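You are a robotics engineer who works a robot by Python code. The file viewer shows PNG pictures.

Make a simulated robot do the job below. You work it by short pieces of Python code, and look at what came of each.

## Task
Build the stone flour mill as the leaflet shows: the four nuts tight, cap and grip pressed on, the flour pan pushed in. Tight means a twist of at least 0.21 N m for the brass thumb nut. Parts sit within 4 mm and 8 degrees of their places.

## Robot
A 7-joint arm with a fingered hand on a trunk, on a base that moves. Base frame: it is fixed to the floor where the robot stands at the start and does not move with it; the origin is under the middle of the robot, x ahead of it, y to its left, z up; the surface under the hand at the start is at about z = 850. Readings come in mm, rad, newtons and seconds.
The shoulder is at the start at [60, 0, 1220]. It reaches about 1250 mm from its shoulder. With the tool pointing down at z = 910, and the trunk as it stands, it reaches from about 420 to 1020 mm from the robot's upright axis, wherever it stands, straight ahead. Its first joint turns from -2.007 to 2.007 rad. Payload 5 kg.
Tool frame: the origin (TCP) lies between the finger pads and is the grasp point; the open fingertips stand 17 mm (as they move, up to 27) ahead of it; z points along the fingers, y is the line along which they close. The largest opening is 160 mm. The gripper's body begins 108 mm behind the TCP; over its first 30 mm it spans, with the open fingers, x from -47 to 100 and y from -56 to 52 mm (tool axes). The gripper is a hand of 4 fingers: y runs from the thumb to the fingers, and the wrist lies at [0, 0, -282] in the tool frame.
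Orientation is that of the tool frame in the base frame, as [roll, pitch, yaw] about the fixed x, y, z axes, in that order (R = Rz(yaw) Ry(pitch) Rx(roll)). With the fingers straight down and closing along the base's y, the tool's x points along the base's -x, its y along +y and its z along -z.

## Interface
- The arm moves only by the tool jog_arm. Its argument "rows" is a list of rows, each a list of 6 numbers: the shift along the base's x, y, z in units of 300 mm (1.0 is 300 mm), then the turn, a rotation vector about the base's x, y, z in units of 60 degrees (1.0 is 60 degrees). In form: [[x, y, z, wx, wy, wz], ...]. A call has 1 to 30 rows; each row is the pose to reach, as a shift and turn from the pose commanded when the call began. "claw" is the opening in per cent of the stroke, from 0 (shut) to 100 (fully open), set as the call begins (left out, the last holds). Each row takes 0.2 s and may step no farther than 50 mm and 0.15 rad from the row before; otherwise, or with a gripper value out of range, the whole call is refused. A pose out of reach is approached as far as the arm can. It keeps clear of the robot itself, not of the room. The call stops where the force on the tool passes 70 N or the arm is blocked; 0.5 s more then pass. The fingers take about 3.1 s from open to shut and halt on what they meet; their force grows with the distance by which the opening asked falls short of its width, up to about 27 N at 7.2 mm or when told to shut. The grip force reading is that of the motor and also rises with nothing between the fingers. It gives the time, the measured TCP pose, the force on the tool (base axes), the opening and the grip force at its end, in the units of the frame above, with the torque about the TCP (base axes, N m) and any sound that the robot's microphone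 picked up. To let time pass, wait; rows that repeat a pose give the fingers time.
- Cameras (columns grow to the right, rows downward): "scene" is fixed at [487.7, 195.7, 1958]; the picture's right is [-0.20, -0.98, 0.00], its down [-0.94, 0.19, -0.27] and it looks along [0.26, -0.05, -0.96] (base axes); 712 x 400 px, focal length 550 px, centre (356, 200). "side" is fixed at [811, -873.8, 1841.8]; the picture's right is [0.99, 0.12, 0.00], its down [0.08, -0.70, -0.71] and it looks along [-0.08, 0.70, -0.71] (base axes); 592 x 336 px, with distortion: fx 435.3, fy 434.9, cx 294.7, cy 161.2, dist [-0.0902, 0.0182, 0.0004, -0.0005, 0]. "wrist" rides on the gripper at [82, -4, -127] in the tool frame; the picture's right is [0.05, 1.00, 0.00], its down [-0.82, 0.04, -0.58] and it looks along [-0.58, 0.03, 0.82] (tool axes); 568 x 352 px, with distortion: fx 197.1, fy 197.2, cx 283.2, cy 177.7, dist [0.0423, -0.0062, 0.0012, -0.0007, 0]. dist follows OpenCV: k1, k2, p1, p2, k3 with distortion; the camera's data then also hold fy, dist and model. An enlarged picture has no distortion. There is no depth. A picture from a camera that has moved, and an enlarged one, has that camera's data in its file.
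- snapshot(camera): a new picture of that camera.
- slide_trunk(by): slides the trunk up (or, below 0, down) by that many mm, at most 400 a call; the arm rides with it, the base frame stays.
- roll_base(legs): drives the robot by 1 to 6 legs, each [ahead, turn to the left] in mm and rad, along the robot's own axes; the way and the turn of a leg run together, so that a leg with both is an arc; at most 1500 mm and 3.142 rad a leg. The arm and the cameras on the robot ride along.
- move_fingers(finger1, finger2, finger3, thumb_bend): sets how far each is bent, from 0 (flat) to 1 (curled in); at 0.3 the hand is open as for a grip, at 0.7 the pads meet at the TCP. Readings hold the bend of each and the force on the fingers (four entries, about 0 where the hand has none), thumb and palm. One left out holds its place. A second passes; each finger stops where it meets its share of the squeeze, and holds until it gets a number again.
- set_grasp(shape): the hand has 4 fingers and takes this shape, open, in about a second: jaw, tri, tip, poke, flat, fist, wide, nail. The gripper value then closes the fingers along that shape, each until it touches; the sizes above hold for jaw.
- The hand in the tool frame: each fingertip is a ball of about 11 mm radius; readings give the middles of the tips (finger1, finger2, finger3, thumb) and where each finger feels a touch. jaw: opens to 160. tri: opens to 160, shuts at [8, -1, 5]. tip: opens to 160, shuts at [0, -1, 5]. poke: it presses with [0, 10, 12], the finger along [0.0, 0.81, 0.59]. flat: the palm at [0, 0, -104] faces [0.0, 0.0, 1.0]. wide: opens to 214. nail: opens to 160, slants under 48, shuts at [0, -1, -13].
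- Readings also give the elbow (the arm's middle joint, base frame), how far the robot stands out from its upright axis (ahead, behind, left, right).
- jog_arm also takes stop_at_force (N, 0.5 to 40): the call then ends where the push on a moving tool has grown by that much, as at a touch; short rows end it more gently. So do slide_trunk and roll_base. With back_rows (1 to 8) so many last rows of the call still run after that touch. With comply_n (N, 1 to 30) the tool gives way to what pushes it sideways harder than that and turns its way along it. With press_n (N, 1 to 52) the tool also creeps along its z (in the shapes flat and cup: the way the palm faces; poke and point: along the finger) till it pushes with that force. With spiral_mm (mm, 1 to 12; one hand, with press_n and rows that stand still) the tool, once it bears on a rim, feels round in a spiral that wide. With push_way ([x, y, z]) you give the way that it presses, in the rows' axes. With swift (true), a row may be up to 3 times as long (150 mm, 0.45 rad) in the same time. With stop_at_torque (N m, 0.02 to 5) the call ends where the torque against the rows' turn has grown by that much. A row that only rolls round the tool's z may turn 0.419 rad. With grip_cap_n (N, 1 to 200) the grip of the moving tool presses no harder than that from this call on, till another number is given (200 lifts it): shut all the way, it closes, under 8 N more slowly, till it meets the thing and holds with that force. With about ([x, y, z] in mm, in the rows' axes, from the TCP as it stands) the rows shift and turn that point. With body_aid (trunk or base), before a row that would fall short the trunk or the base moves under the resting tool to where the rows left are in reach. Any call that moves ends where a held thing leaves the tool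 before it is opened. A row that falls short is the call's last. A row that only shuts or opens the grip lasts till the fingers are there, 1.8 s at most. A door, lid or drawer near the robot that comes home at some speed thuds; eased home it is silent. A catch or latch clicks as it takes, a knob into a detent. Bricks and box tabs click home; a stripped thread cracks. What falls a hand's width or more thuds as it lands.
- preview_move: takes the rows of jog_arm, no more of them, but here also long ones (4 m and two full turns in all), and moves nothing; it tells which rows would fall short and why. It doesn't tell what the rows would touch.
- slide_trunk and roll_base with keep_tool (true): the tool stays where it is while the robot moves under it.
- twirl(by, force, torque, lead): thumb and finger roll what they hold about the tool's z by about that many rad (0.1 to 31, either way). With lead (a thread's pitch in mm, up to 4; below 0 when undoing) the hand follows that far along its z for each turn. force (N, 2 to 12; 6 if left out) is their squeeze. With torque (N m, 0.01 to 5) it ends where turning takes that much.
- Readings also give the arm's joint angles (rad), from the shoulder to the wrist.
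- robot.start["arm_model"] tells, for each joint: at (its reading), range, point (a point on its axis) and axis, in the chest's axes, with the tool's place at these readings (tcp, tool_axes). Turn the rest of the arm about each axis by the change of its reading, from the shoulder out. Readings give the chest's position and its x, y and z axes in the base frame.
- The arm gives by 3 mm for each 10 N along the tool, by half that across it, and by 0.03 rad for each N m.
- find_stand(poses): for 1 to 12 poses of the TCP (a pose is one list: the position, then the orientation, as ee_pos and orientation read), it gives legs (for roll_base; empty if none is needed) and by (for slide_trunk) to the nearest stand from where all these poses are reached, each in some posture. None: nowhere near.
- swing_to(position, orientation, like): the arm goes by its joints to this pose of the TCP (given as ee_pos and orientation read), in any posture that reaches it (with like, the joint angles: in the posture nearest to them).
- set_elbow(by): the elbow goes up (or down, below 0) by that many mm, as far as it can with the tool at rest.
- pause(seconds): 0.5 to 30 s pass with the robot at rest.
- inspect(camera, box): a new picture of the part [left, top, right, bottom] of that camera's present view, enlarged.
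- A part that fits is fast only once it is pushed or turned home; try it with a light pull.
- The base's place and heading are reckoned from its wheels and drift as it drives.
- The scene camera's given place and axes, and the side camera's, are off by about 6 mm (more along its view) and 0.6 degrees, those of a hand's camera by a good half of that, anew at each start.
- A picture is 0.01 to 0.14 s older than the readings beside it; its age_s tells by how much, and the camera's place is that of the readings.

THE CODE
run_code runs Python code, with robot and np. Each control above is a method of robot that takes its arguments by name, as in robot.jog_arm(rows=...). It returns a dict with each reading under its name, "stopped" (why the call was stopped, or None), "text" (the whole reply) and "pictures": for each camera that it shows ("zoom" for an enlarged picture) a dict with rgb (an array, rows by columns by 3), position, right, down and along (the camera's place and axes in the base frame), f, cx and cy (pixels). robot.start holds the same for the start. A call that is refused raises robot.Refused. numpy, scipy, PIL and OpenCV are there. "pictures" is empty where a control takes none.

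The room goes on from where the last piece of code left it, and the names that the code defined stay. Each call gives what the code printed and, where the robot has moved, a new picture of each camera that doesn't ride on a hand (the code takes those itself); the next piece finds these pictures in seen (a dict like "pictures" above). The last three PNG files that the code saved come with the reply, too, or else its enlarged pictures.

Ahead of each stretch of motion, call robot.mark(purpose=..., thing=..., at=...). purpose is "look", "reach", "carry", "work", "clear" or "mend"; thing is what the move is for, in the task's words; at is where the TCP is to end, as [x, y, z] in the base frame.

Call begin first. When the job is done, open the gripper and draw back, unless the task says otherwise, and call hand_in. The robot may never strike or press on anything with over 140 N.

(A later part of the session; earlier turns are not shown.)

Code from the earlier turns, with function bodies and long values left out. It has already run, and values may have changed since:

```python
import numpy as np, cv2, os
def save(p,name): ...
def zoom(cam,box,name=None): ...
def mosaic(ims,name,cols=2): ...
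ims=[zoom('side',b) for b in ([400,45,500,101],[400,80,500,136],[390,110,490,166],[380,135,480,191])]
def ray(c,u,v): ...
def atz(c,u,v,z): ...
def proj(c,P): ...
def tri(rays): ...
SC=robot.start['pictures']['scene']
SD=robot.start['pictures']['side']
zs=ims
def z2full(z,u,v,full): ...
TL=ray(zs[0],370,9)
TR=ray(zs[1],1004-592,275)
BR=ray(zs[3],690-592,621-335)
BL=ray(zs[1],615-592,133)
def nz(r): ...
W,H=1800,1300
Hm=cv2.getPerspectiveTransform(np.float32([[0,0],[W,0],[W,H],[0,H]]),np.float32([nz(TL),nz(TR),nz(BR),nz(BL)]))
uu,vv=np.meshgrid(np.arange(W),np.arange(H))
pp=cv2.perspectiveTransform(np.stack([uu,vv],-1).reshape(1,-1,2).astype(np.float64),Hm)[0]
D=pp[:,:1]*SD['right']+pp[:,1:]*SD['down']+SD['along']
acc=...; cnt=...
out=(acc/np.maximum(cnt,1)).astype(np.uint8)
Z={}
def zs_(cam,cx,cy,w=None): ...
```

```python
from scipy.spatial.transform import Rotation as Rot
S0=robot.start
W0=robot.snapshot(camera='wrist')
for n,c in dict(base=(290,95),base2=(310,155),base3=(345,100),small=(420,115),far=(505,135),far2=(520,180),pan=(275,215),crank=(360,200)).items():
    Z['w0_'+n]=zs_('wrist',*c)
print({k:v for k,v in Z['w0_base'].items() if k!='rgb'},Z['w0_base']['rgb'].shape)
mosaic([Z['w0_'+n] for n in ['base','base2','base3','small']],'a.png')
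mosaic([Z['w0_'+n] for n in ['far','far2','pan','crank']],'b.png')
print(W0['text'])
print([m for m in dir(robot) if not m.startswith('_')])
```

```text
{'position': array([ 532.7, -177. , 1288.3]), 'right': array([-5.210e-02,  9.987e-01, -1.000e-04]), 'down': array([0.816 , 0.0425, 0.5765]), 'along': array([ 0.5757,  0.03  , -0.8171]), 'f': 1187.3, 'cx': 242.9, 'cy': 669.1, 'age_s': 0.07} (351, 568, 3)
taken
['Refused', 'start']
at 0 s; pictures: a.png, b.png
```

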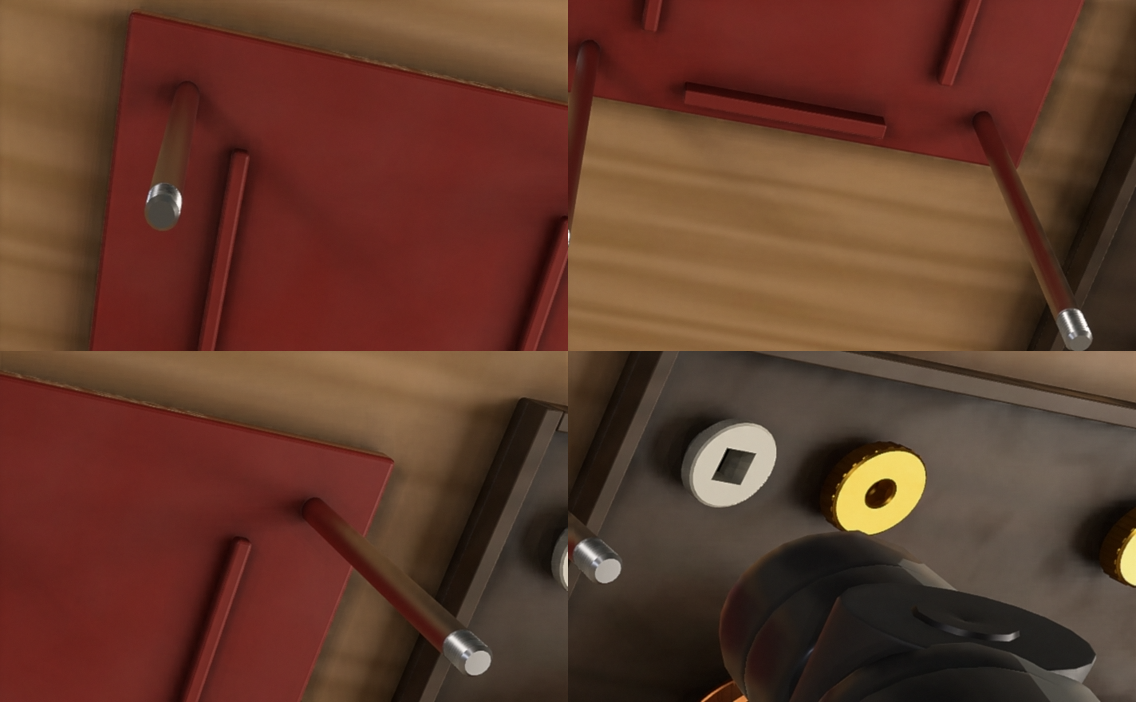

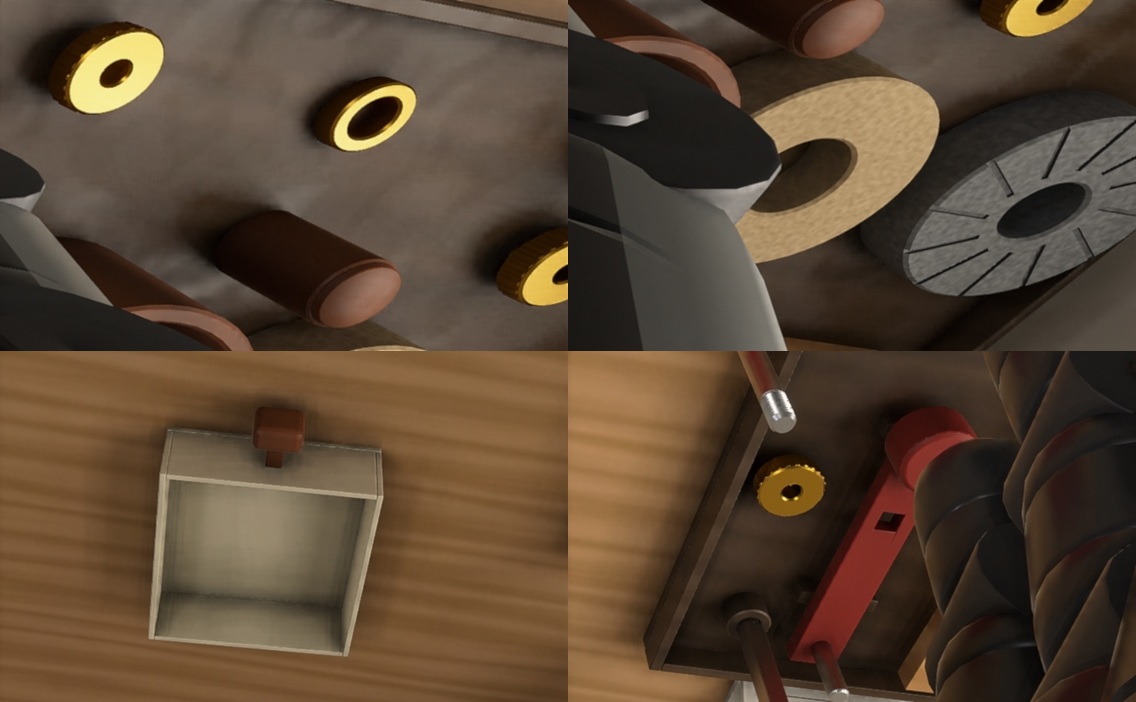

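```python
from scipy.optimize import least_squares
def Rm(o): return Rot.from_euler('xyz',o).as_matrix()
for k in Z:
    Z[k]['cam']={'sc':'scene','sd':'side','w0':'wrist'}[k[:2]]
    if k.startswith('w0'): Z[k]['T']=(np.array(S0['ee_pos']),Rm(S0['orientation'])); Z[k]['pose']='w0'
OBS=[]
def ob(k,**pts):
    for n,uv in pts.items(): OBS.append((k,n,np.array(uv,float),1.5))
ob('sc_p1',p1FL=(126,83),p1FR=(572,46),p1NL=(125,381),p1NR=(582,342),bush=(340,195))
ob('sc_p2',p2FL=(128,69),p2FR=(569,33),p2NL=(143,363),p2NR=(595,324))
ob('sc_crank',shaft=(415,14),cpin=(287,135))
ob('sc_crank2',nut4=(509,109),chole=(367,99),sp4=(153,245))
ob('sc_stones',bed=(177,226),run=(540,192))
ob('sc_hop',hop=(348,202))
ob('sc_sp',nut1=(478,137),sp1=(133,271),sp2=(299,256),sp3=(464,240))
ob('sc_small',wash=(178,276),nut2=(509,243),grip=(137,98))
ob('sc_small2',nut3=(332,213),bear=(497,198))
ob('sc_base',rodB=(205,32),bFL=(54,111))
ob('sc_base2',rodA=(249,171),bNL=(101,320),bNR=(695,277))
ob('sc_pan',panFL=(184,43),panFR=(470,11),panNR=(535,309),panNL=(243,343))
ob('sd_far',sp1=(183,38),sp2=(166,82),sp3=(148,129),nut1=(210,182),wash=(107,294),bed=(360,122),run=(329,230),grip=(196,250))
ob('sd_p1',p1NL=(248,65),p1FL=(420,88),p1NR=(218,211),p1FR=(401,237),bush=(324,128))
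ob('sd_p2',p2NL=(226,58),p2FL=(417,87),p2NR=(189,240),sp4=(128,176),shaft=(392,248))
ob('sd_hop',nut2=(241,43),nut3=(191,175),bear=(164,245),hop=(371,145),rodA=(104,187),rodB=(337,230))
ob('sd_crank',nut4=(230,231),chole=(258,160),shaft=(441,68))
ob('sd_base',rodA=(224,20),rodB=(457,62),rodD=(113,271),rodC=(367,322),bNL=(217,195),bFL=(500,250))
ob('sd_base2',rodD=(115,32),rodC=(367,81),bNR=(88,267))
ob('sd_pan',panNL=(199,42),panFL=(457,82),panFR=(456,270),panNR=(182,226))
ob('w0_base',rodD=(163,214),bNR=(133,13)); ob('w0_base2',rodB=(510,340)); ob('w0_base3',rodA=(477,311),bNL=(391,109))
ob('w0_small',bear=(167,115),nut3=(312,142),rodA=(39,219)); ob('w0_far',nut2=(116,73),wash=(374,117),grip=(360,296)); ob('w0_far2',bed=(475,210))
ob('w0_pan',panNR=(161,124),panNL=(383,147),panFL=(347,305),panFR=(149,287)); ob('w0_crank',nut4=(224,140),chole=(321,171),cpin=(272,346),rodB=(215,75))
CAL={'scene':np.zeros(6),'side':np.zeros(6),'wrist':np.zeros(6)}
PD={}
def cor(z,cal=None,pd=None):
    cal=cal or CAL; pd=PD if pd is None else pd
    c=cal[z['cam']]; A=np.array([z['right'],z['down'],z['along']],float).T
    U,_,Vt=np.linalg.svd(A); A=U@Vt
    p=np.array(z['position'],float)+A@c[:3]; A2=A@Rot.from_rotvec(c[3:]).as_matrix()
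    if z.get('pose') in pd:
        e=pd[z['pose']]; Q=Rot.from_rotvec(e[3:]).as_matrix(); t=z['T'][0]
        p=t+Q@(p-t)+e[:3]; A2=Q@A2
    o=dict(z); o.update(position=p,right=A2[:,0],down=A2[:,1],along=A2[:,2]); return o
SAME=[['nut1','nut2','nut3','nut4'],['sp1','sp2','sp3','sp4'],['rodA','rodB','rodC','rodD'],['p1FL','p1FR','p1NL','p1NR'],['p2FL','p2FR','p2NL','p2NR'],['panFL','panFR','panNR','panNL'],['bFL','bNL','bNR']]
PT={}
KNOWN=[]  # (name, xyz (nan = free), sigma)
def bundle(verbose=True):
    names=sorted({o[1] for o in OBS})
    poses=sorted({Z[o[0]]['pose'] for o in OBS if 'pose' in Z[o[0]]})
    for n in names:
        if n not in PT:
            rs=[ray(cor(Z[o[0]]),*o[2]) for o in OBS if o[1]==n]
            PT[n]=tri(rs)[0] if len({(Z[o[0]]['cam'],Z[o[0]].get('pose')) for o in OBS if o[1]==n})>1 else rs[0][0]+rs[0][1]*(880-rs[0][0][2])/rs[0][1][2]
    x0=np.concatenate([CAL['scene'],CAL['side'],CAL['wrist']]+[PD.get(p,np.zeros(6)) for p in poses]+[PT[n] for n in names])
    keys=sorted({o[0] for o in OBS}); idx={n:i for i,n in enumerate(names)}
    grp={k:[o for o in OBS if o[0]==k] for k in keys}
    gi={k:([idx[o[1]] for o in grp[k]],np.array([o[2] for o in grp[k]]),np.array([o[3] for o in grp[k]])[:,None]) for k in keys}
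    sg=np.array([4,4,8,.007,.007,.007]); sw=sg*.55; sp=np.array([.3,.3,.3,.001,.001,.001])
    def un(x):
        cal={'scene':x[:6],'side':x[6:12],'wrist':x[12:18]}
        pd={p:x[18+6*i:24+6*i] for i,p in enumerate(poses)}
        return cal,pd,x[18+6*len(poses):].reshape(-1,3)
    def res(x):
        cal,pd,P=un(x); r=[]
        for k in keys:
            i,uv,s=gi[k]; r.append(((proj(cor(Z[k],cal,pd),P[i])-uv)/s).ravel())
        r+= [cal['scene']/sg,cal['side']/sg,cal['wrist']/sw]+[pd[p]/sp for p in poses]
        for g in SAME:
            zz=np.array([P[idx[n],2] for n in g if n in idx]); r.append((zz-zz.mean())/0.1)
        for n,v,s in KNOWN:
            d=(P[idx[n]]-v)/s; r.append(d[~np.isnan(d)])
        return np.concatenate(r)
    sol=least_squares(res,x0,loss='soft_l1',f_scale=2,x_scale='jac')
    cal,pd,P=un(sol.x); CAL.update({k:v.copy() for k,v in cal.items()}); PD.update({k:v.copy() for k,v in pd.items()})
    for n in names: PT[n]=P[idx[n]].copy()
    C=np.linalg.pinv(sol.jac.T@sol.jac); sd=np.sqrt(np.diag(C)); 
    if verbose:
        for k in CAL: print(k,np.round(CAL[k][:3],1),np.round(np.degrees(CAL[k][3:]),2))
        for p in poses: print(p,np.round(PD[p][:3],2),np.round(np.degrees(PD[p][3:]),2))
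        ps=sd[18+6*len(poses):].reshape(-1,3)
        for n in names: print(n,np.round(PT[n],1),np.round(ps[idx[n]],1))
    for o in OBS:
        e=proj(cor(Z[o[0]]),PT[o[1]])-o[2]
        if np.linalg.norm(e)>2*o[3]: print('res',o[0],o[1],np.round(e,1))
    print('cost',sol.cost,len(OBS))
bundle()
```

```text
scene [-0.2  2.6  6.3] [-0.23 -0.09  0.23]
side [-0.5  0.4 -5.2] [-0.19  0.1   0.09]
wrist [0.1 0.8 0.1] [-0.3   0.01 -0.11]
w0 [0.01 0.   0.01] [-0.   -0.02  0.01]
bFL [758.7 -33.9 862.1] [3.1 2.6 4.5]
bNL [611.5 -13.4 862.1] [2.8 2.6 4.5]
bNR [ 584.6 -209.5  862.1] [2.7 2.3 4.5]
bear [635.7  62.1 874.7] [2.9 2.8 4.4]
bed [811.8 511.2 880.6] [3.9 5.4 4.7]
bush [964.3 435.7 897.9] [4.4 5.  4.6]
chole [887.5  70.8 876.9] [3.6 3.  4.5]
cpin [971.7  60.7 909.1] [4.  3.  4.4]
grip [720.6 332.8 904.5] [3.3 4.2 4.4]
hop [739.1 110.9 911. ] [3.1 3.  4.3]
nut1 [720.3 444.5 873.9] [3.6 4.9 4.4]
nut2 [654.9 225.3 874. ] [3.1 3.6 4.4]
nut3 [642.1 116.2 873.9] [2.9 3.  4.4]
nut4 [874.5  22.7 873.9] [3.6 2.8 4.4]
p1FL [1028.6  507.3  882.4] [4.9 5.5 4.6]
p1FR [1010.3  352.2  882.4] [4.5 4.5 4.6]
p1NL [918.9 520.  882.4] [4.3 5.5 4.6]
p1NR [900.9 365.  882.4] [4.  4.5 4.6]
p2FL [1001.9  283.5  880.6] [4.4 4.1 4.4]
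p2FR [983.5 128.7 880.6] [4.2 3.4 4.4]
p2NL [892.5 296.3 880.6] [3.9 4.1 4.4]
p2NR [874.6 141.3 880.6] [3.6 3.3 4.4]
panFL [1051.5 -141.6  884.4] [4.3 2.7 4.4]
panFR [1042.7 -245.9  884.4] [4.2 2.7 4.4]
panNL [ 932.6 -132.   884.4] [3.7 2.6 4.4]
panNR [ 924.1 -236.2  884.4] [3.6 2.5 4.4]
rodA [ 627.5  -37.2 1010.9] [2.6 2.3 3.6]
rodB [ 736.5  -52.5 1010.9] [2.8 2.3 3.6]
rodC [ 715.3 -206.2 1010.9] [2.7 2.2 3.6]
rodD [ 606.3 -191.3 1010.9] [2.5 2.1 3.6]
run [797.7 390.2 883.9] [3.7 4.6 4.7]
shaft [962.9  23.1 997.7] [3.8 2.8 3.8]
sp1 [692.4 548.2 910.8] [3.6 5.6 4.4]
sp2 [686.4 496.4 910.8] [3.5 5.2 4.4]
sp3 [680.6 444.8 910.8] [3.4 4.9 4.4]
sp4 [838.7 155.6 910.8] [3.5 3.3 4.4]
wash [667.5 333.9 867.5] [3.3 4.2 4.6]
cost 17.154748956640734 95
at 0 s; pictures: none, as the robot has not moved
```

```python
from scipy.ndimage import map_coordinates, gaussian_filter
def circ(c,r,n=72,ax=None,a0=0,a1=360):
    t=np.radians(np.linspace(a0,a1,n,endpoint=(a1-a0)<360))
    e1,e2=np.array([1.,0,0]),np.array([0,1.,0])
    if ax is not None:
        ax=np.array(ax,float);ax/=np.linalg.norm(ax); e1=e1-ax*(e1@ax); e1/=np.linalg.norm(e1); e2=np.cross(ax,e1)
    return np.array(c,float)+r*(np.cos(t)[:,None]*e1+np.sin(t)[:,None]*e2)
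def draw(z,curves,scale=1,col=(0,255,0),im=None):
    c=cor(z)
    if im is None:
        im=np.ascontiguousarray(z['rgb']).copy()
        if scale!=1: im=cv2.resize(im,None,fx=scale,fy=scale,interpolation=cv2.INTER_CUBIC)
    for P in curves:
        q=(proj(c,np.atleast_2d(P))+.5)*scale-.5
        for u,v in q:
            if abs(u)<1e4 and abs(v)<1e4: cv2.circle(im,(int(round(u*16)),int(round(v*16))),12,col,-1,cv2.LINE_AA,4)
    return im
def edges(z,q,nrm,w=4,sig=0.9,minq=3):
    im=z.get('_g')
    if im is None: im=z['_g']=gaussian_filter(z['rgb'].astype(float),(sig,sig,0))
    s=np.arange(-w,w+.01,.25); P=q[:,None,:]+s[None,:,None]*nrm[:,None,:]
    def samp(P): return np.stack([map_coordinates(im[...,k],[P[...,1],P[...,0]],order=1,mode='nearest') for k in range(3)],-1)
    g=np.linalg.norm(samp(P+.6*nrm[:,None,:])-samp(P-.6*nrm[:,None,:]),axis=-1)
    i=g.argmax(1); h,wd=im.shape[:2]
    ok=(i>0)&(i<len(s)-1)&(g.max(1)>minq)&(q[:,0]>w)&(q[:,0]<wd-w)&(q[:,1]>w)&(q[:,1]<h-w)
    return q+s[i][:,None]*nrm,ok
def fitc(zs,c,r,fixz=True,fixr=False,w=4,arc=(0,360),n=72,it=3,ax=None):
    if isinstance(zs,dict): zs=[zs]
    cs=[cor(z) for z in zs]; x=np.array([*c,r],float); free=[0,1]+([] if fixz else [2])+([] if fixr else [3])
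    arcs=arc if isinstance(arc,list) else [arc]*len(zs)
    for k in range(it):
        data=[]
        for z,cc,a in zip(zs,cs,arcs):
            q=proj(cc,circ(x[:3],x[3],n,ax,*a)); t=np.gradient(q,axis=0); nr=np.stack([t[:,1],-t[:,0]],1); nr/=np.linalg.norm(nr,axis=1)[:,None]
            e,ok=edges(z,q,nr,w if k==0 else max(2,w/2)); data.append((cc,e,nr,ok,a))
        def res(y):
            xx=x.copy(); xx[free]=y
            return np.concatenate([((proj(cc,circ(xx[:3],xx[3],n,ax,*a))-e)*nr).sum(1)[ok] for cc,e,nr,ok,a in data])
        s=least_squares(res,x[free],loss='cauchy',f_scale=.6); x[free]=s.x
    return x,np.median(abs(s.fun)),len(s.fun)
def P_(k,u,v,z): return atz(cor(Z[k]),u,v,z)
def zat(k,u,v,xy):
    o,d=ray(cor(Z[k]),u,v); t=((np.array(xy[:2])-o[:2])@d[:2])/(d[:2]@d[:2]); return (o+t*d)[2]
np.set_printoptions(precision=2,suppress=True,linewidth=150)
for n,k,r in [('sp1','sc_sp',12),('sp1','sc_sp',4.8),('sp4','sc_crank2',12),('sp4','sc_crank2',4.8),('nut1','sc_sp',14),('nut2','sc_small',15),('nut2','sc_small',4.5),('wash','sc_small',12.7),('wash','sc_small',8),('bear','sc_small2',14),('bed','sc_stones',47),('bed','sc_stones',15.5),('run','sc_stones',47),('run','sc_stones',18.5),('hop','sc_hop',10),('hop','sc_hop',50),('bush','sc_p1',14),('bush','sc_p1',6),('p1NR','sc_p1',4.8),('p2NR','sc_p2',4.8),('grip','sc_small',13)]:
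    print(n,fitc(Z[k],PT[n],r))
c=P_('sc_ring',275,178,920); print('ring',fitc([Z['sc_ring'],Z['sd_ring']],c,58,fixz=False,w=6))
c=P_('sc_p2',359,195,880.6); print('p2hole',fitc([Z['sc_p2']],c,22))
print('p1 corners',[P_('sc_p1',*uv,882.4) for uv in [(78,47),(620,4),(634,380)]])
print('p2 corners',[P_('sc_p2',*uv,880.6) for uv in [(78,34),(648,362)]],P_('sc_crank',134,134,880.6))
print('p1 pins',[P_('sc_p1',*uv,890) for uv in [(215,95),(475,73),(216,340),(482,318)]])
def front(k,u,v,c,r):
    cc=cor(Z[k]); d=cc['position'][:2]-np.array(c[:2]); d/=np.linalg.norm(d); return zat(k,u,v,np.array(c[:2])+d*r)
print('floor from sp3',front('sd_far',147,207,PT['sp3'],12),'sp4',front('sd_p2',122,260,PT['sp4'],12),'bed',front('sd_far',360,192,PT['bed'],47),'nut2',front('sd_hop',241,74,PT['nut2'],15),'wash',front('sd_far',107,317,PT['wash'],12.7))
print('p1 bottom',zat('sd_p1',188,243,P_('sd_p1',190,225,882.4)),'p2 bottom',zat('sd_p2',156,272,P_('sd_p2',157,257,880.6)),'base bottom',zat('sd_base2',87,280,PT['bNR']))
print('tray rim',tri([ray(cor(Z['sc_small2']),631,313),ray(cor(Z['sd_hop']),71,287)]),tri([ray(cor(Z['sc_p1']),20,23),ray(cor(Z['sd_p1']),470,72)]))
print('table edge',atz(cor(dict(SC,cam='scene')),430,293,850),atz(cor(dict(SC,cam='scene')),700,267,850))
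print('leaflet', atz(cor(dict(SC,cam='scene')),187,104,850),atz(cor(dict(SC,cam='scene')),379,88,850))
def Rt(psi,tilt=0): return Rot.from_euler('z',psi,degrees=True).as_matrix()@np.diag([-1.,1,-1])@Rot.from_euler('y',tilt,degrees=True).as_matrix()
def eul(R): return Rot.from_matrix(R).as_euler('xyz').tolist()
ps=[[964,436,890]+eul(Rt(-97)),[964,436,1060]+eul(Rt(-97)),[692,548,910]+eul(Rt(-97)),[963,23,990]+eul(Rt(-97)),[988,-189,880]+eul(Rt(-5)),[520,-100,890]+eul(Rt(-8)),[671,-122,1120]+eul(Rt(-97))]
print(robot.find_stand(poses=ps))
```

```text
sp1 (array([692.47, 548.44, 910.8 ,  11.53]), np.float64(0.2556293356631255), 64)
sp1 (array([692.22, 547.8 , 910.8 ,   4.59]), np.float64(0.14937499007712557), 68)
sp4 (array([838.68, 155.79, 910.79,  11.72]), np.float64(0.28510316908249894), 71)
sp4 (array([838.67, 155.75, 910.79,   4.84]), np.float64(0.26510115226115655), 72)
nut1 (array([720.15, 444.56, 873.94,  14.27]), np.float64(0.2066050949322895), 72)
nut2 (array([654.04, 225.34, 873.95,  14.86]), np.float64(0.43809782288958626), 66)
nut2 (array([654.34, 225.45, 873.95,   4.63]), np.float64(0.2865531388189003), 72)
wash (array([667.48, 334.46, 867.46,  12.22]), np.float64(0.1781302414061594), 64)
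wash (array([667.51, 334.45, 867.46,   8.34]), np.float64(0.21720493636483773), 64)
bear (array([635.63,  61.8 , 874.73,  13.97]), np.float64(0.24959062408494476), 69)
bed (array([811.77, 510.9 , 880.56,  47.95]), np.float64(0.22873374366927782), 66)
bed (array([811.79, 510.9 , 880.56,  14.95]), np.float64(0.19333918019490823), 70)
run (array([798.09, 390.62, 883.9 ,  47.31]), np.float64(0.3965471068663512), 65)
run (array([797.79, 389.82, 883.9 ,  18.94]), np.float64(0.23509817031022978), 72)
hop (array([739.11, 111.15, 910.96,  10.45]), np.float64(0.2405882222086545), 72)
hop (array([739.18, 111.1 , 910.96,  48.87]), np.float64(0.2230893260862316), 69)
bush (array([963.8 , 435.41, 897.94,  14.06]), np.float64(0.3761493310215298), 68)
bush (array([963.83, 435.52, 897.94,   5.54]), np.float64(0.34035755318684147), 63)
p1NR (array([900.89, 364.97, 882.45,   4.73]), np.float64(0.1250050517888397), 72)
p2NR (array([874.57, 141.51, 880.57,   4.86]), np.float64(0.23470660122090947), 72)
grip (array([721.04, 332.94, 904.46,  12.73]), np.float64(0.4767318800553349), 59)
ring (array([780.46, 255.99, 919.11,  59.05]), np.float64(0.570114084833635), 116)
p2hole (array([938.24, 212.63, 880.6 ,  22.62]), np.float64(0.22740838715870842), 71)
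p1 corners [array([1045.74,  522.39,  882.4 ]), array([1022.85,  333.31,  882.4 ]), array([883.62, 349.64, 882.4 ])]
p2 corners [array([1018.78,  298.64,  880.6 ]), array([857.39, 126.34, 880.6 ])] [996.53 110.02 880.6 ]
p1 pins [array([1013.92,  475.36,  890.  ]), array([1003.55,  385.7 ,  890.  ]), array([924.18, 485.71, 890.  ]), array([913.46, 395.93, 890.  ])]
floor from sp3 859.8817042386814 sp4 858.9689178954122 bed 859.7855876226506 nut2 864.03587870824 wash 859.5391435165551
p1 bottom 868.5652699895726 p2 bottom 869.3627818638254 base bottom 852.8937276677452
tray rim (array([591.17,  27.72, 872.04]), [np.float64(0.8477062071343002), np.float64(0.8477062071343476)]) (array([1064.58,  544.83,  871.5 ]), [np.float64(0.31254636196553826), np.float64(0.3125463619658739)])
table edge [565.61  32.47 850.  ] [ 505.05 -510.29  850.  ]
leaflet [1071.63  454.07  850.  ] [1022.93   35.4   850.  ]
{'stopped': None, 'text': 'legs: [[0.0, 0.588], [270.4, 0.0], [0.0, -0.588]]\nby: 100.0', 'legs': [[0.0, 0.588], [270.4, 0.0], [0.0, -0.588]], 'by': 100.0, 'pictures': {}}
at 0 s; pictures: scene, side
```

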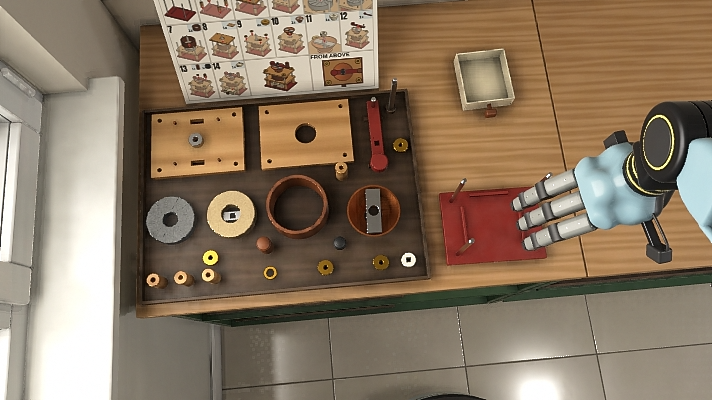

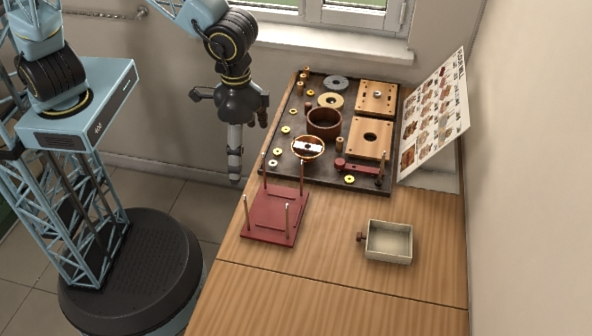

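```python
Z['sc_sill']=dict(zoom('scene',[0,40,240,175]),cam='scene'); Z['sd_sill']=dict(zoom('side',[270,0,450,102]),cam='side')
Z['sc_hand']=dict(zoom('scene',[490,120,712,245]),cam='scene'); Z['sd_hand']=dict(zoom('side',[90,20,390,190]),cam='side')
mosaic([Z['sc_sill'],Z['sd_sill'],Z['sc_hand'],Z['sd_hand']],'a.png')
Z['sd_tips']=dict(zs_('side',240,160),cam='side'); Z['sd_tips2']=dict(zs_('side',235,110),cam='side')
Z['sc_top']=dict(zs_('scene',340,70),cam='scene'); Z['sc_fin']=dict(zs_('scene',275,70),cam='scene')
mosaic([Z['sd_tips'],Z['sd_tips2'],Z['sc_top'],Z['sc_fin']],'b.png')
AM=robot.start['arm_model']
def fk(q):
    R=np.eye(3);t=np.zeros(3); pts=[]
    for i in range(7):
        a=np.array(AM['axis'][i]);a=a/np.linalg.norm(a);p=np.array(AM['point'][i]); Q=Rot.from_rotvec(a*(q[i]-AM['at'][i])).as_matrix()
        pts.append(R@p+t)
        t=R@(p-Q@p)+t; R=R@Q
    return R@np.array(AM['tcp'])+t,R@np.array(AM['tool_axes']).T,pts
print(fk(AM['at'])[:2])
```

```text
(array([ 614.4, -172.9,  -58.3]), array([[-1.,  0.,  0.],
       [ 0.,  1.,  0.],
       [-0.,  0., -1.]]))
at 0 s; pictures: a.png, b.png
```

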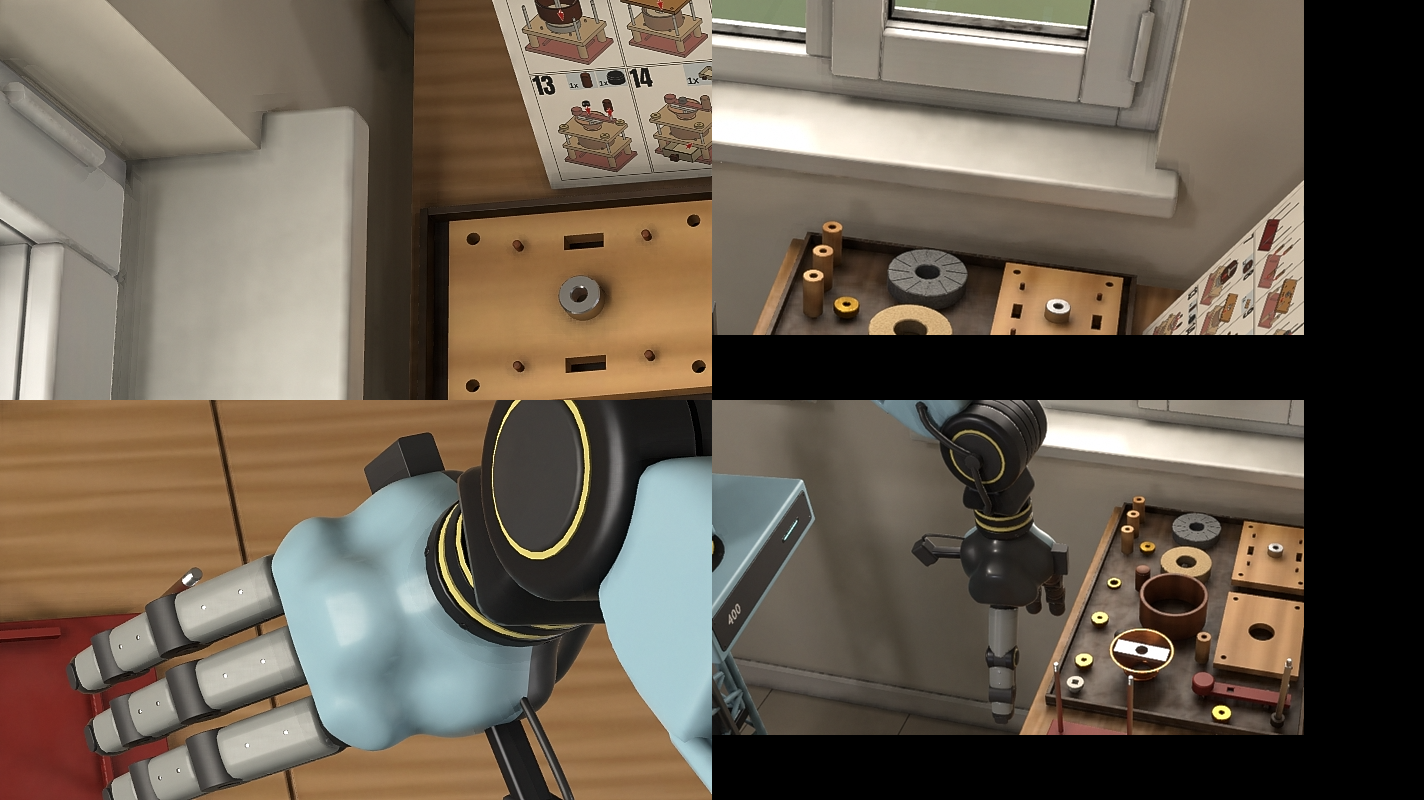

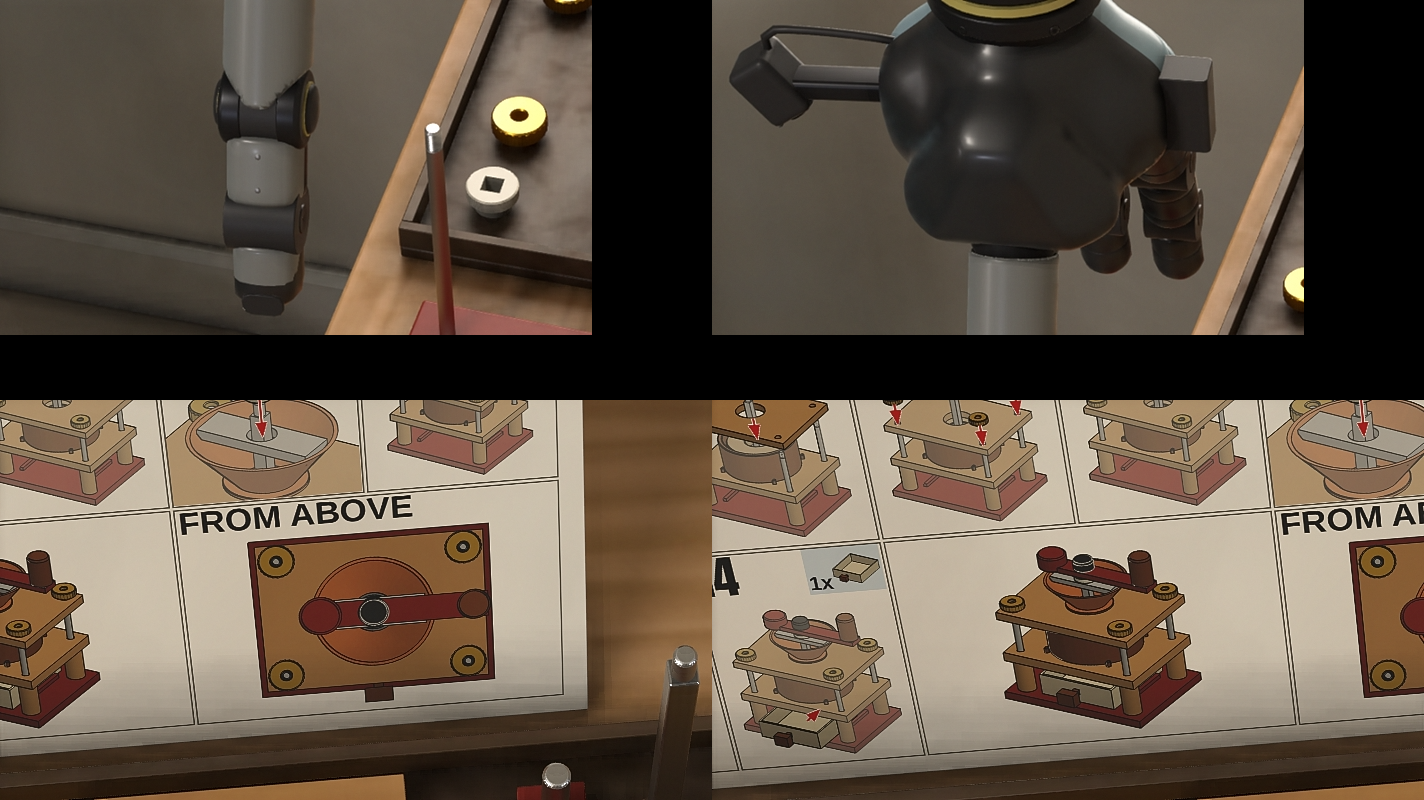

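```python
print('sill',tri([ray(cor(Z['sc_sill']),355,108),ray(cor(Z['sd_sill']),463,172)]))
print('wall',tri([ray(cor(Z['sc_sill']),260,147),ray(cor(Z['sd_sill']),444,165)]))
p=tri([ray(cor(Z['sc_sill']),355,108),ray(cor(Z['sd_sill']),463,172)])[0]
SCc=dict(SC,cam='scene'); SDc=dict(SD,cam='side')
print('sill edge',[atz(cor(SCc),u,v,p[2]) for u,v in [(122,100),(117,200),(112,300),(107,390)]])
print('leaflet',tri([ray(cor(Z['sc_top']),587,309),ray(cor(dict(zs[3],cam='side')),98,286)]))
print('leaflet FA',tri([ray(cor(Z['sc_top']),488,123),ray(cor(dict(zs[3],cam='side')),197,157)]))
def ik(p,R,q0,base=(0,0,0),trunk=1220):
    Q=Rot.from_euler('z',base[2]).as_matrix(); pl=Q.T@(np.array(p,float)-np.array([base[0],base[1],trunk])); Rl=Q.T@R
    lo,hi=np.array(AM['range']).T
    def res(q):
        t,Rr,_=fk(q); return np.concatenate([t-pl,300*Rot.from_matrix(Rr@Rl.T).as_rotvec(),0.3*(q-q0)])
    s=least_squares(res,np.clip(q0,lo+.01,hi-.01),bounds=(lo,hi)); return s.x,np.linalg.norm(s.fun[:6])
q=np.array(AM['at'])
for nm,p,psi in [('mill',[671,-122,1120],-98),('sp4',[839,156,905],-97),('sp1',[692,548,905],-97),('p1',[964,436,890],-97),('p1up',[964,436,1050],-97),('p2',[938,212,870],-7),('shaft',[963,23,1100],-97),('mill',[671,-122,930],-98),('rodD',[606,-191,910],-98),('pan',[955,-186,880],-5)]:
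    q,e=ik(p,Rt(psi),q,base=(110,0,0)); print(nm,q,round(e,1))
```

```text
sill (array([1075.07,  535.25, 1014.98]), [np.float64(7.4918460025250395), np.float64(7.4918460025250395)])
wall (array([1070.23,  606.67,  985.44]), [np.float64(0.8268079826708552), np.float64(0.8268079826706901)])
sill edge [array([1016.98,  532.93, 1014.98]), array([ 825.36,  559.72, 1014.98]), array([ 651.98,  583.96, 1014.98]), array([ 509.61,  604.68, 1014.98])]
leaflet (array([1021.55,   37.07,  853.43]), [np.float64(0.49451957771981664), np.float64(0.494519577719773)])
leaflet FA (array([1061.84,   65.98,  926.5 ]), [np.float64(0.007383331765366443), np.float64(0.0073833317648338455)])
mill [ 0.33  0.24  0.11  2.12 -0.03  0.79 -0.07] 0.0
sp4 [-0.2   0.8   0.04  1.73 -0.05  0.61  0.39] 0.0
sp1 [-0.8   0.89  0.01  1.51 -0.01  0.74  0.94] 0.0
p1 [-0.49  1.21  0.02  0.87 -0.02  1.07  0.63] 0.0
p1up [-0.49  1.05  0.02  0.83 -0.02  1.26  0.63] 0.0
p2 [-0.03  1.05  0.4   1.37 -0.48  0.83 -0.87] 0.0
shaft [ 0.04  0.74  0.12  1.33 -0.09  1.08  0.21] 0.0
mill [ 0.32  0.56  0.1   2.19 -0.14  0.39  0.03] 0.0
rodD [ 0.5   0.56  0.1   2.29 -0.18  0.3  -0.1 ] 0.0
pan [ 0.47  1.05  0.41  1.33 -0.48  0.86 -1.42] 0.0
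at 0 s; pictures: none, as the robot has not moved
```

```python
p,e=tri([ray(cor(Z['sc_sill']),355,108),ray(cor(Z['sd_sill']),463,197)]); print(p,e)
print('sill edge',[atz(cor(Z['sc_sill']),u,v,p[2]) for u,v in [(352,200),(347,398)]])
LOG=[]; ST={}
def upd(r,show=True,tag=''):
    ST.update({k:v for k,v in r.items() if k not in('pictures',)}); LOG.append({k:v for k,v in r.items() if k!='pictures'})
    if show:
        R=Rm(r['orientation']); psi=np.degrees(np.arctan2(-R[0,1],R[1,1]))
        print(tag,'t',r['clock'],'p',r['ee_pos'],'psi %.2f'%psi,'zax',np.round(R[:,2],4).tolist(),'F',r['wrist_force'],'T',r['ft_torque'],'w',r['grip_width'],r['grip_force'],'stop',r['stopped'])
        ex=[l for l in r['text'].split('\n') if l.split(':')[0] not in ('clock','ee_pos','orientation','wrist_force','ft_torque','grip_width','grip_force','shape','bend','finger forces','fingertips','joint angles','elbow','trunk travel left (down, up)','robot x, y, heading','stands out','chest position','chest axes')]
        if ex: print('   ',' | '.join(ex))
    return r
robot.mark(purpose='reach',thing='spacer',at=[839,156,1000])
r=upd(robot.roll_base(legs=[[110,0]])); print(r['text'])
r=upd(robot.set_grasp(shape='tip')); print(r['text'])
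```

```text
[1088.19  544.8   981.56] [np.float64(0.9485563935678167), np.float64(0.9485563935676389)]
sill edge [array([1021.44,  552.46,  981.56]), array([886.95, 567.98, 981.56])]
 t 1.2 p [722.2, -174.3, 1162.4] psi -0.15 zax [-0.002, -0.0016, -1.0] F [-0.8, -0.4, -0.2] T [-0.01, -0.07, 0.01] w 159.7 0.0 stop None
clock: 1.2
ee_pos: [722.2, -174.3, 1162.4]
orientation: [-3.14, -0.002, 3.139]
wrist_force: [-0.8, -0.4, -0.2]
ft_torque: [-0.01, -0.07, 0.01]
grip_width: 159.7
grip_force: 0.0
shape: jaw
bend: [0.3, 0.3, 0.3, 0.3]
finger forces: [0.0, 0.0, 0.0, 0.0, 0.0, 0.0]
fingertips: [[29.9, 90.3, 6.9], [0.5, 90.5, 7.5], [-30.0, 90.4, 6.4], [-0.1, -92.7, 3.1]]
joint angles: [0.606, 0.311, 0.36, 1.92, -0.134, 0.935, -1.752]
elbow: [336.5, -95.1, 1685.1]
trunk travel left (down, up): [-575.0, 415.0]
robot x, y, heading: [108.5, -0.8, -0.007]
stands out: [672.0, 310.0, 350.0, 350.0]
chest position: [107.9, 0.1, 1218.7]
chest axes: [[1.0, -0.0013, 0.001], [0.0013, 1.0, 0.0], [-0.001, 0.0, 1.0]]
 t 2.1 p [726.0, -173.5, 1161.7] psi -0.15 zax [-0.002, 0.0006, -1.0] F [-0.5, 0.2, 0.3] T [-0.03, 0.0, -0.01] w 159.7 0.1 stop None
clock: 2.1
ee_pos: [726.0, -173.5, 1161.7]
orientation: [3.141, -0.002, 3.139]
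wrist_force: [-0.5, 0.2, 0.3]
ft_torque: [-0.03, 0.0, -0.01]
grip_width: 159.7
grip_force: 0.1
shape: tip
bend: [0.03, 0.3, 0.03, 0.27]
finger forces: [0.1, 0.0, 0.0, 0.0, 0.0, 0.0]
fingertips: [[29.7, 123.1, -14.6], [0.5, 90.5, 7.5], [-29.6, 122.8, -14.5], [0.0, -92.5, 3.8]]
joint angles: [0.606, 0.311, 0.361, 1.92, -0.134, 0.934, -1.752]
elbow: [336.5, -95.1, 1685.1]
trunk travel left (down, up): [-575.0, 415.0]
robot x, y, heading: [108.4, -0.8, -0.007]
stands out: [674.0, 310.0, 350.0, 350.0]
chest position: [109.4, -0.0, 1220.4]
chest axes: [[1.0, -0.0012, -0.0001], [0.0012, 1.0, 0.0], [0.0001, 0.0, 1.0]]
at 2 s; pictures: scene, side
```

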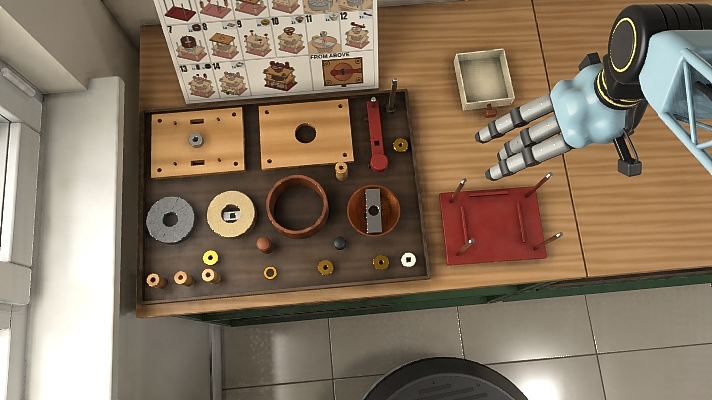

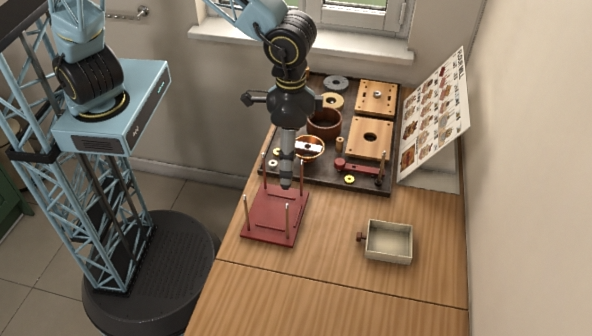

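```python
FULL={'scene':SCc,'side':SDc}
WC_p=None
def nowT(): return (np.array(ST['ee_pos'],float),Rm(ST['orientation']))
def snap(cam='wrist',name=None):
    z=robot.snapshot(camera=cam)['pictures'][cam]; z=dict(z,cam=cam)
    if cam=='wrist': z['T']=nowT(); z['pose']='t%.1f'%ST['clock']; FULL['wrist']=z
    if name: save(z,name)
    return z
cnt=[0]
def look(cam,P,mag=6,avg=1):
    if cam=='wrist' and ('wrist' not in FULL or FULL['wrist']['pose']!='t%.1f'%ST['clock']): snap()
    f=FULL[cam]; H,W=f['rgb'].shape[:2]; c=cor(f)
    if (np.array(P)-c['position'])@c['along']<5: return None
    u,v=proj(c,P)
    if not(0<u<W and 0<v<H): return None
    w=W/mag;h=H/mag; u=np.clip(u,w/2,W-w/2); v=np.clip(v,h/2,H-h/2)
    zz=[zoom(cam,[u-w/2,v-h/2,u+w/2,v+h/2]) for i in range(avg)]
    z=dict(zz[0],cam=cam)
    if avg>1: z['rgb']=np.mean([a['rgb'] for a in zz],0).round().astype(np.uint8)
    if cam=='wrist': z['T']=f['T']; z['pose']=f['pose']
    cnt[0]+=1; z['key']='%s%d'%(cam,cnt[0]); Z[z['key']]=z
    return z
def crop(z,P,curves,half=50,out=230,label=''):
    c=cor(z); u,v=proj(c,P); s=out/(2*half)
    M=np.array([[s,0,out/2-u*s],[0,s,out/2-v*s]]); im=cv2.warpAffine(z['rgb'],M,(out,out),flags=cv2.INTER_CUBIC)
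    for C in curves:
        for a,b in proj(c,np.atleast_2d(C)):
            cv2.circle(im,(int(round(((a-u)*s+out/2)*16)),int(round(((b-v)*s+out/2)*16))),10,(0,255,0),-1,cv2.LINE_AA,4)
    cv2.putText(im,label,(3,13),cv2.FONT_HERSHEY_SIMPLEX,.45,(0,255,255),1,cv2.LINE_AA)
    return im
RAD=dict(nut1=4.6,nut2=4.6,nut3=4.6,nut4=4.6,wash=8.3,bear=13.8,sp1=4.7,sp2=4.7,sp3=4.7,sp4=4.7,bed=15,run=19,hop=10.4,bush=5.5,rodA=3,rodB=3,rodC=3,rodD=3,
         p1FL=4.75,p1FR=4.75,p1NL=4.75,p1NR=4.75,p2FL=4.75,p2FR=4.75,p2NL=4.75,p2NR=4.75)
def pxmm(z,P):
    c=cor(z); return c['f']/((np.array(P)-c['position'])@c['along'])
def coarse(z,P,r,search=4):
    # best shift of a horizontal circle by summed radial edge strength
    c=cor(z); q=proj(c,circ(P,r,48)); t=np.roll(q,-1,0)-np.roll(q,1,0); nr=np.stack([t[:,1],-t[:,0]],1); nr/=np.linalg.norm(nr,axis=1)[:,None]
    im=z.get('_g')
    if im is None: im=z['_g']=gaussian_filter(z['rgb'].astype(float),(.9,.9,0))
    k=pxmm(z,P); st=max(.5,search*k/20); g=np.arange(-search*k,search*k+.01,st); du,dv=np.meshgrid(g,g); sh=np.stack([du.ravel(),dv.ravel()],1)
    Q=q[None]+sh[:,None]
    def samp(P): return np.stack([map_coordinates(im[...,j],[P[...,1],P[...,0]],order=1,mode='nearest') for j in range(3)],-1)
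    e=np.sqrt(np.linalg.norm(samp(Q+1.2*nr)-samp(Q-1.2*nr),axis=-1)).mean(1)
    u,v=proj(c,P)+sh[e.argmax()]; return atz(c,u,v,P[2])
def meas(cam,n,search=3,P=None,r=None,z=None,fixr=False):
    P=PT[n] if P is None else np.array(P,float); r=r or RAD[n]
    if z is None:
        z=look(cam,P)
        if z is None: return None
    c=coarse(z,P,r,search) if search else P
    x,e,k=fitc(z,c,r,w=max(2,.6*pxmm(z,P)),fixr=fixr)
    im=crop(z,x[:3],[circ(x[:3],x[3],24),x[:3]],half=max(x[3]*1.7,8)*pxmm(z,P),label='%s %s r%.1f e%.2f'%(cam[:2],n,x[3],e))
    return dict(z=z,n=n,x=x,e=e,k=k,im=im,uv=proj(cor(z),x[:3]))
def survey(cam,names,search=3,name='a.png',cols=6):
    ms={}
    for n in names:
        m=meas(cam,n,search)
        if m: ms[n]=m; print(cam,n,m['x'][:2]-PT[n][:2],'r %.2f e %.2f k %d'%(m['x'][3],m['e'],m['k']))
    if name and ms: mosaic([m['im'] for m in ms.values()],name,cols)
    return ms
def accept(ms,skip=(),s=0.7):
    for n,m in ms.items():
        if n in skip: continue
        z=m['z']
        if z['cam']!='wrist': OBS[:]=[o for o in OBS if not(o[1]==n and Z[o[0]]['cam']==z['cam'])]
        OBS.append((z['key'],n,m['uv'],s))
snap(name='c.png')
allc=list(RAD)
m_sc=survey('scene',allc,2,'a.png',7)
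m_w=survey('wrist',allc,5,'b.png',7)
```

```text
scene nut1 [-0.17  0.06] r 5.11 e 0.05 k 72
scene nut2 [-0.6  -0.05] r 4.63 e 0.33 k 72
scene nut3 [-0.14  0.07] r 4.35 e 0.20 k 71
scene nut4 [-0.14  0.2 ] r 4.55 e 0.25 k 72
scene wash [0.03 0.5 ] r 8.33 e 0.01 k 68
scene bear [-0.01 -0.33] r 13.96 e 0.25 k 67
scene sp1 [-0.14 -0.38] r 4.59 e 0.24 k 71
scene sp2 [-0.15 -0.33] r 4.59 e 0.22 k 67
scene sp3 [-0.42 -0.26] r 4.56 e 0.01 k 70
scene sp4 [-0.04  0.09] r 4.78 e 0.26 k 72
scene bed [-0.01 -0.26] r 14.98 e 0.05 k 69
scene run [ 0.09 -0.37] r 18.95 e 0.23 k 72
scene hop [-0.06  0.25] r 10.44 e 0.24 k 72
scene bush [-0.48 -0.24] r 5.55 e 0.26 k 62
scene rodA [ 0.14 -0.84] r 3.22 e 0.53 k 56
scene rodB [ 0.06 -0.32] r 3.20 e 0.31 k 58
scene rodC [ 0.25 -0.69] r 3.13 e 0.27 k 55
scene rodD [ 0.46 -0.89] r 3.18 e 0.26 k 60
scene p1FL [-0.01  0.17] r 4.75 e 0.13 k 72
scene p1FR [-0.08  0.06] r 4.75 e 0.04 k 72
scene p1NL [0.16 0.18] r 4.74 e 0.03 k 72
scene p1NR [ 0.04 -0.04] r 4.73 e 0.02 k 72
scene p2FL [0.13 0.26] r 4.84 e 0.23 k 72
scene p2FR [0.3  0.18] r 4.84 e 0.24 k 72
scene p2NL [0.22 0.1 ] r 4.84 e 0.02 k 72
scene p2NR [-0.11  0.22] r 4.83 e 0.01 k 72
wrist nut2 [ 0.45 -2.34] r 4.51 e 0.58 k 53
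wrist nut3 [ 0.2  -1.44] r 5.08 e 0.13 k 72
wrist nut4 [-0.95 -1.55] r 4.35 e 0.25 k 72
wrist bear [ 0.24 -2.14] r 13.88 e 0.13 k 72
wrist sp4 [-0.92 -2.21] r 4.56 e 0.21 k 58
wrist run [-0.19 -2.34] r 18.84 e 0.24 k 70
wrist hop [-0.38 -1.15] r 10.70 e 0.13 k 72
wrist bush [ 0.4  -3.45] r 6.80 e 0.26 k 22
wrist rodA [ 0.15 -1.39] r 2.96 e 0.03 k 72
wrist rodB [-0.55 -0.75] r 2.96 e 0.24 k 70
wrist rodC [-3.91  1.43] r 2.93 e 0.54 k 48
numpy/_core/fromnumeric.py:3860: RuntimeWarning: Mean of empty slice.
  return _methods._mean(a, axis=axis, dtype=dtype,
numpy/_core/_methods.py:144: RuntimeWarning: invalid value encountered in scalar divide
  ret = ret.dtype.type(ret / rcount)
wrist p1FL [-7.01 -0.91] r 4.75 e nan k 0
wrist p1FR [-2.07 -6.39] r 4.75 e nan k 0
wrist p1NL [-0.38 -1.06] r 4.66 e 0.02 k 72
wrist p1NR [5.1  9.19] r 4.40 e 0.39 k 17
wrist p2FL [-5.04 -7.28] r 4.75 e 0.00 k 3
wrist p2FR [ 5.63 -1.18] r 5.14 e 0.44 k 27
wrist p2NL [6.07 0.38] r 4.75 e nan k 0
wrist p2NR [-1.02 -0.63] r 4.55 e 0.24 k 50
at 2 s; pictures: c.png, a.png, b.png
```

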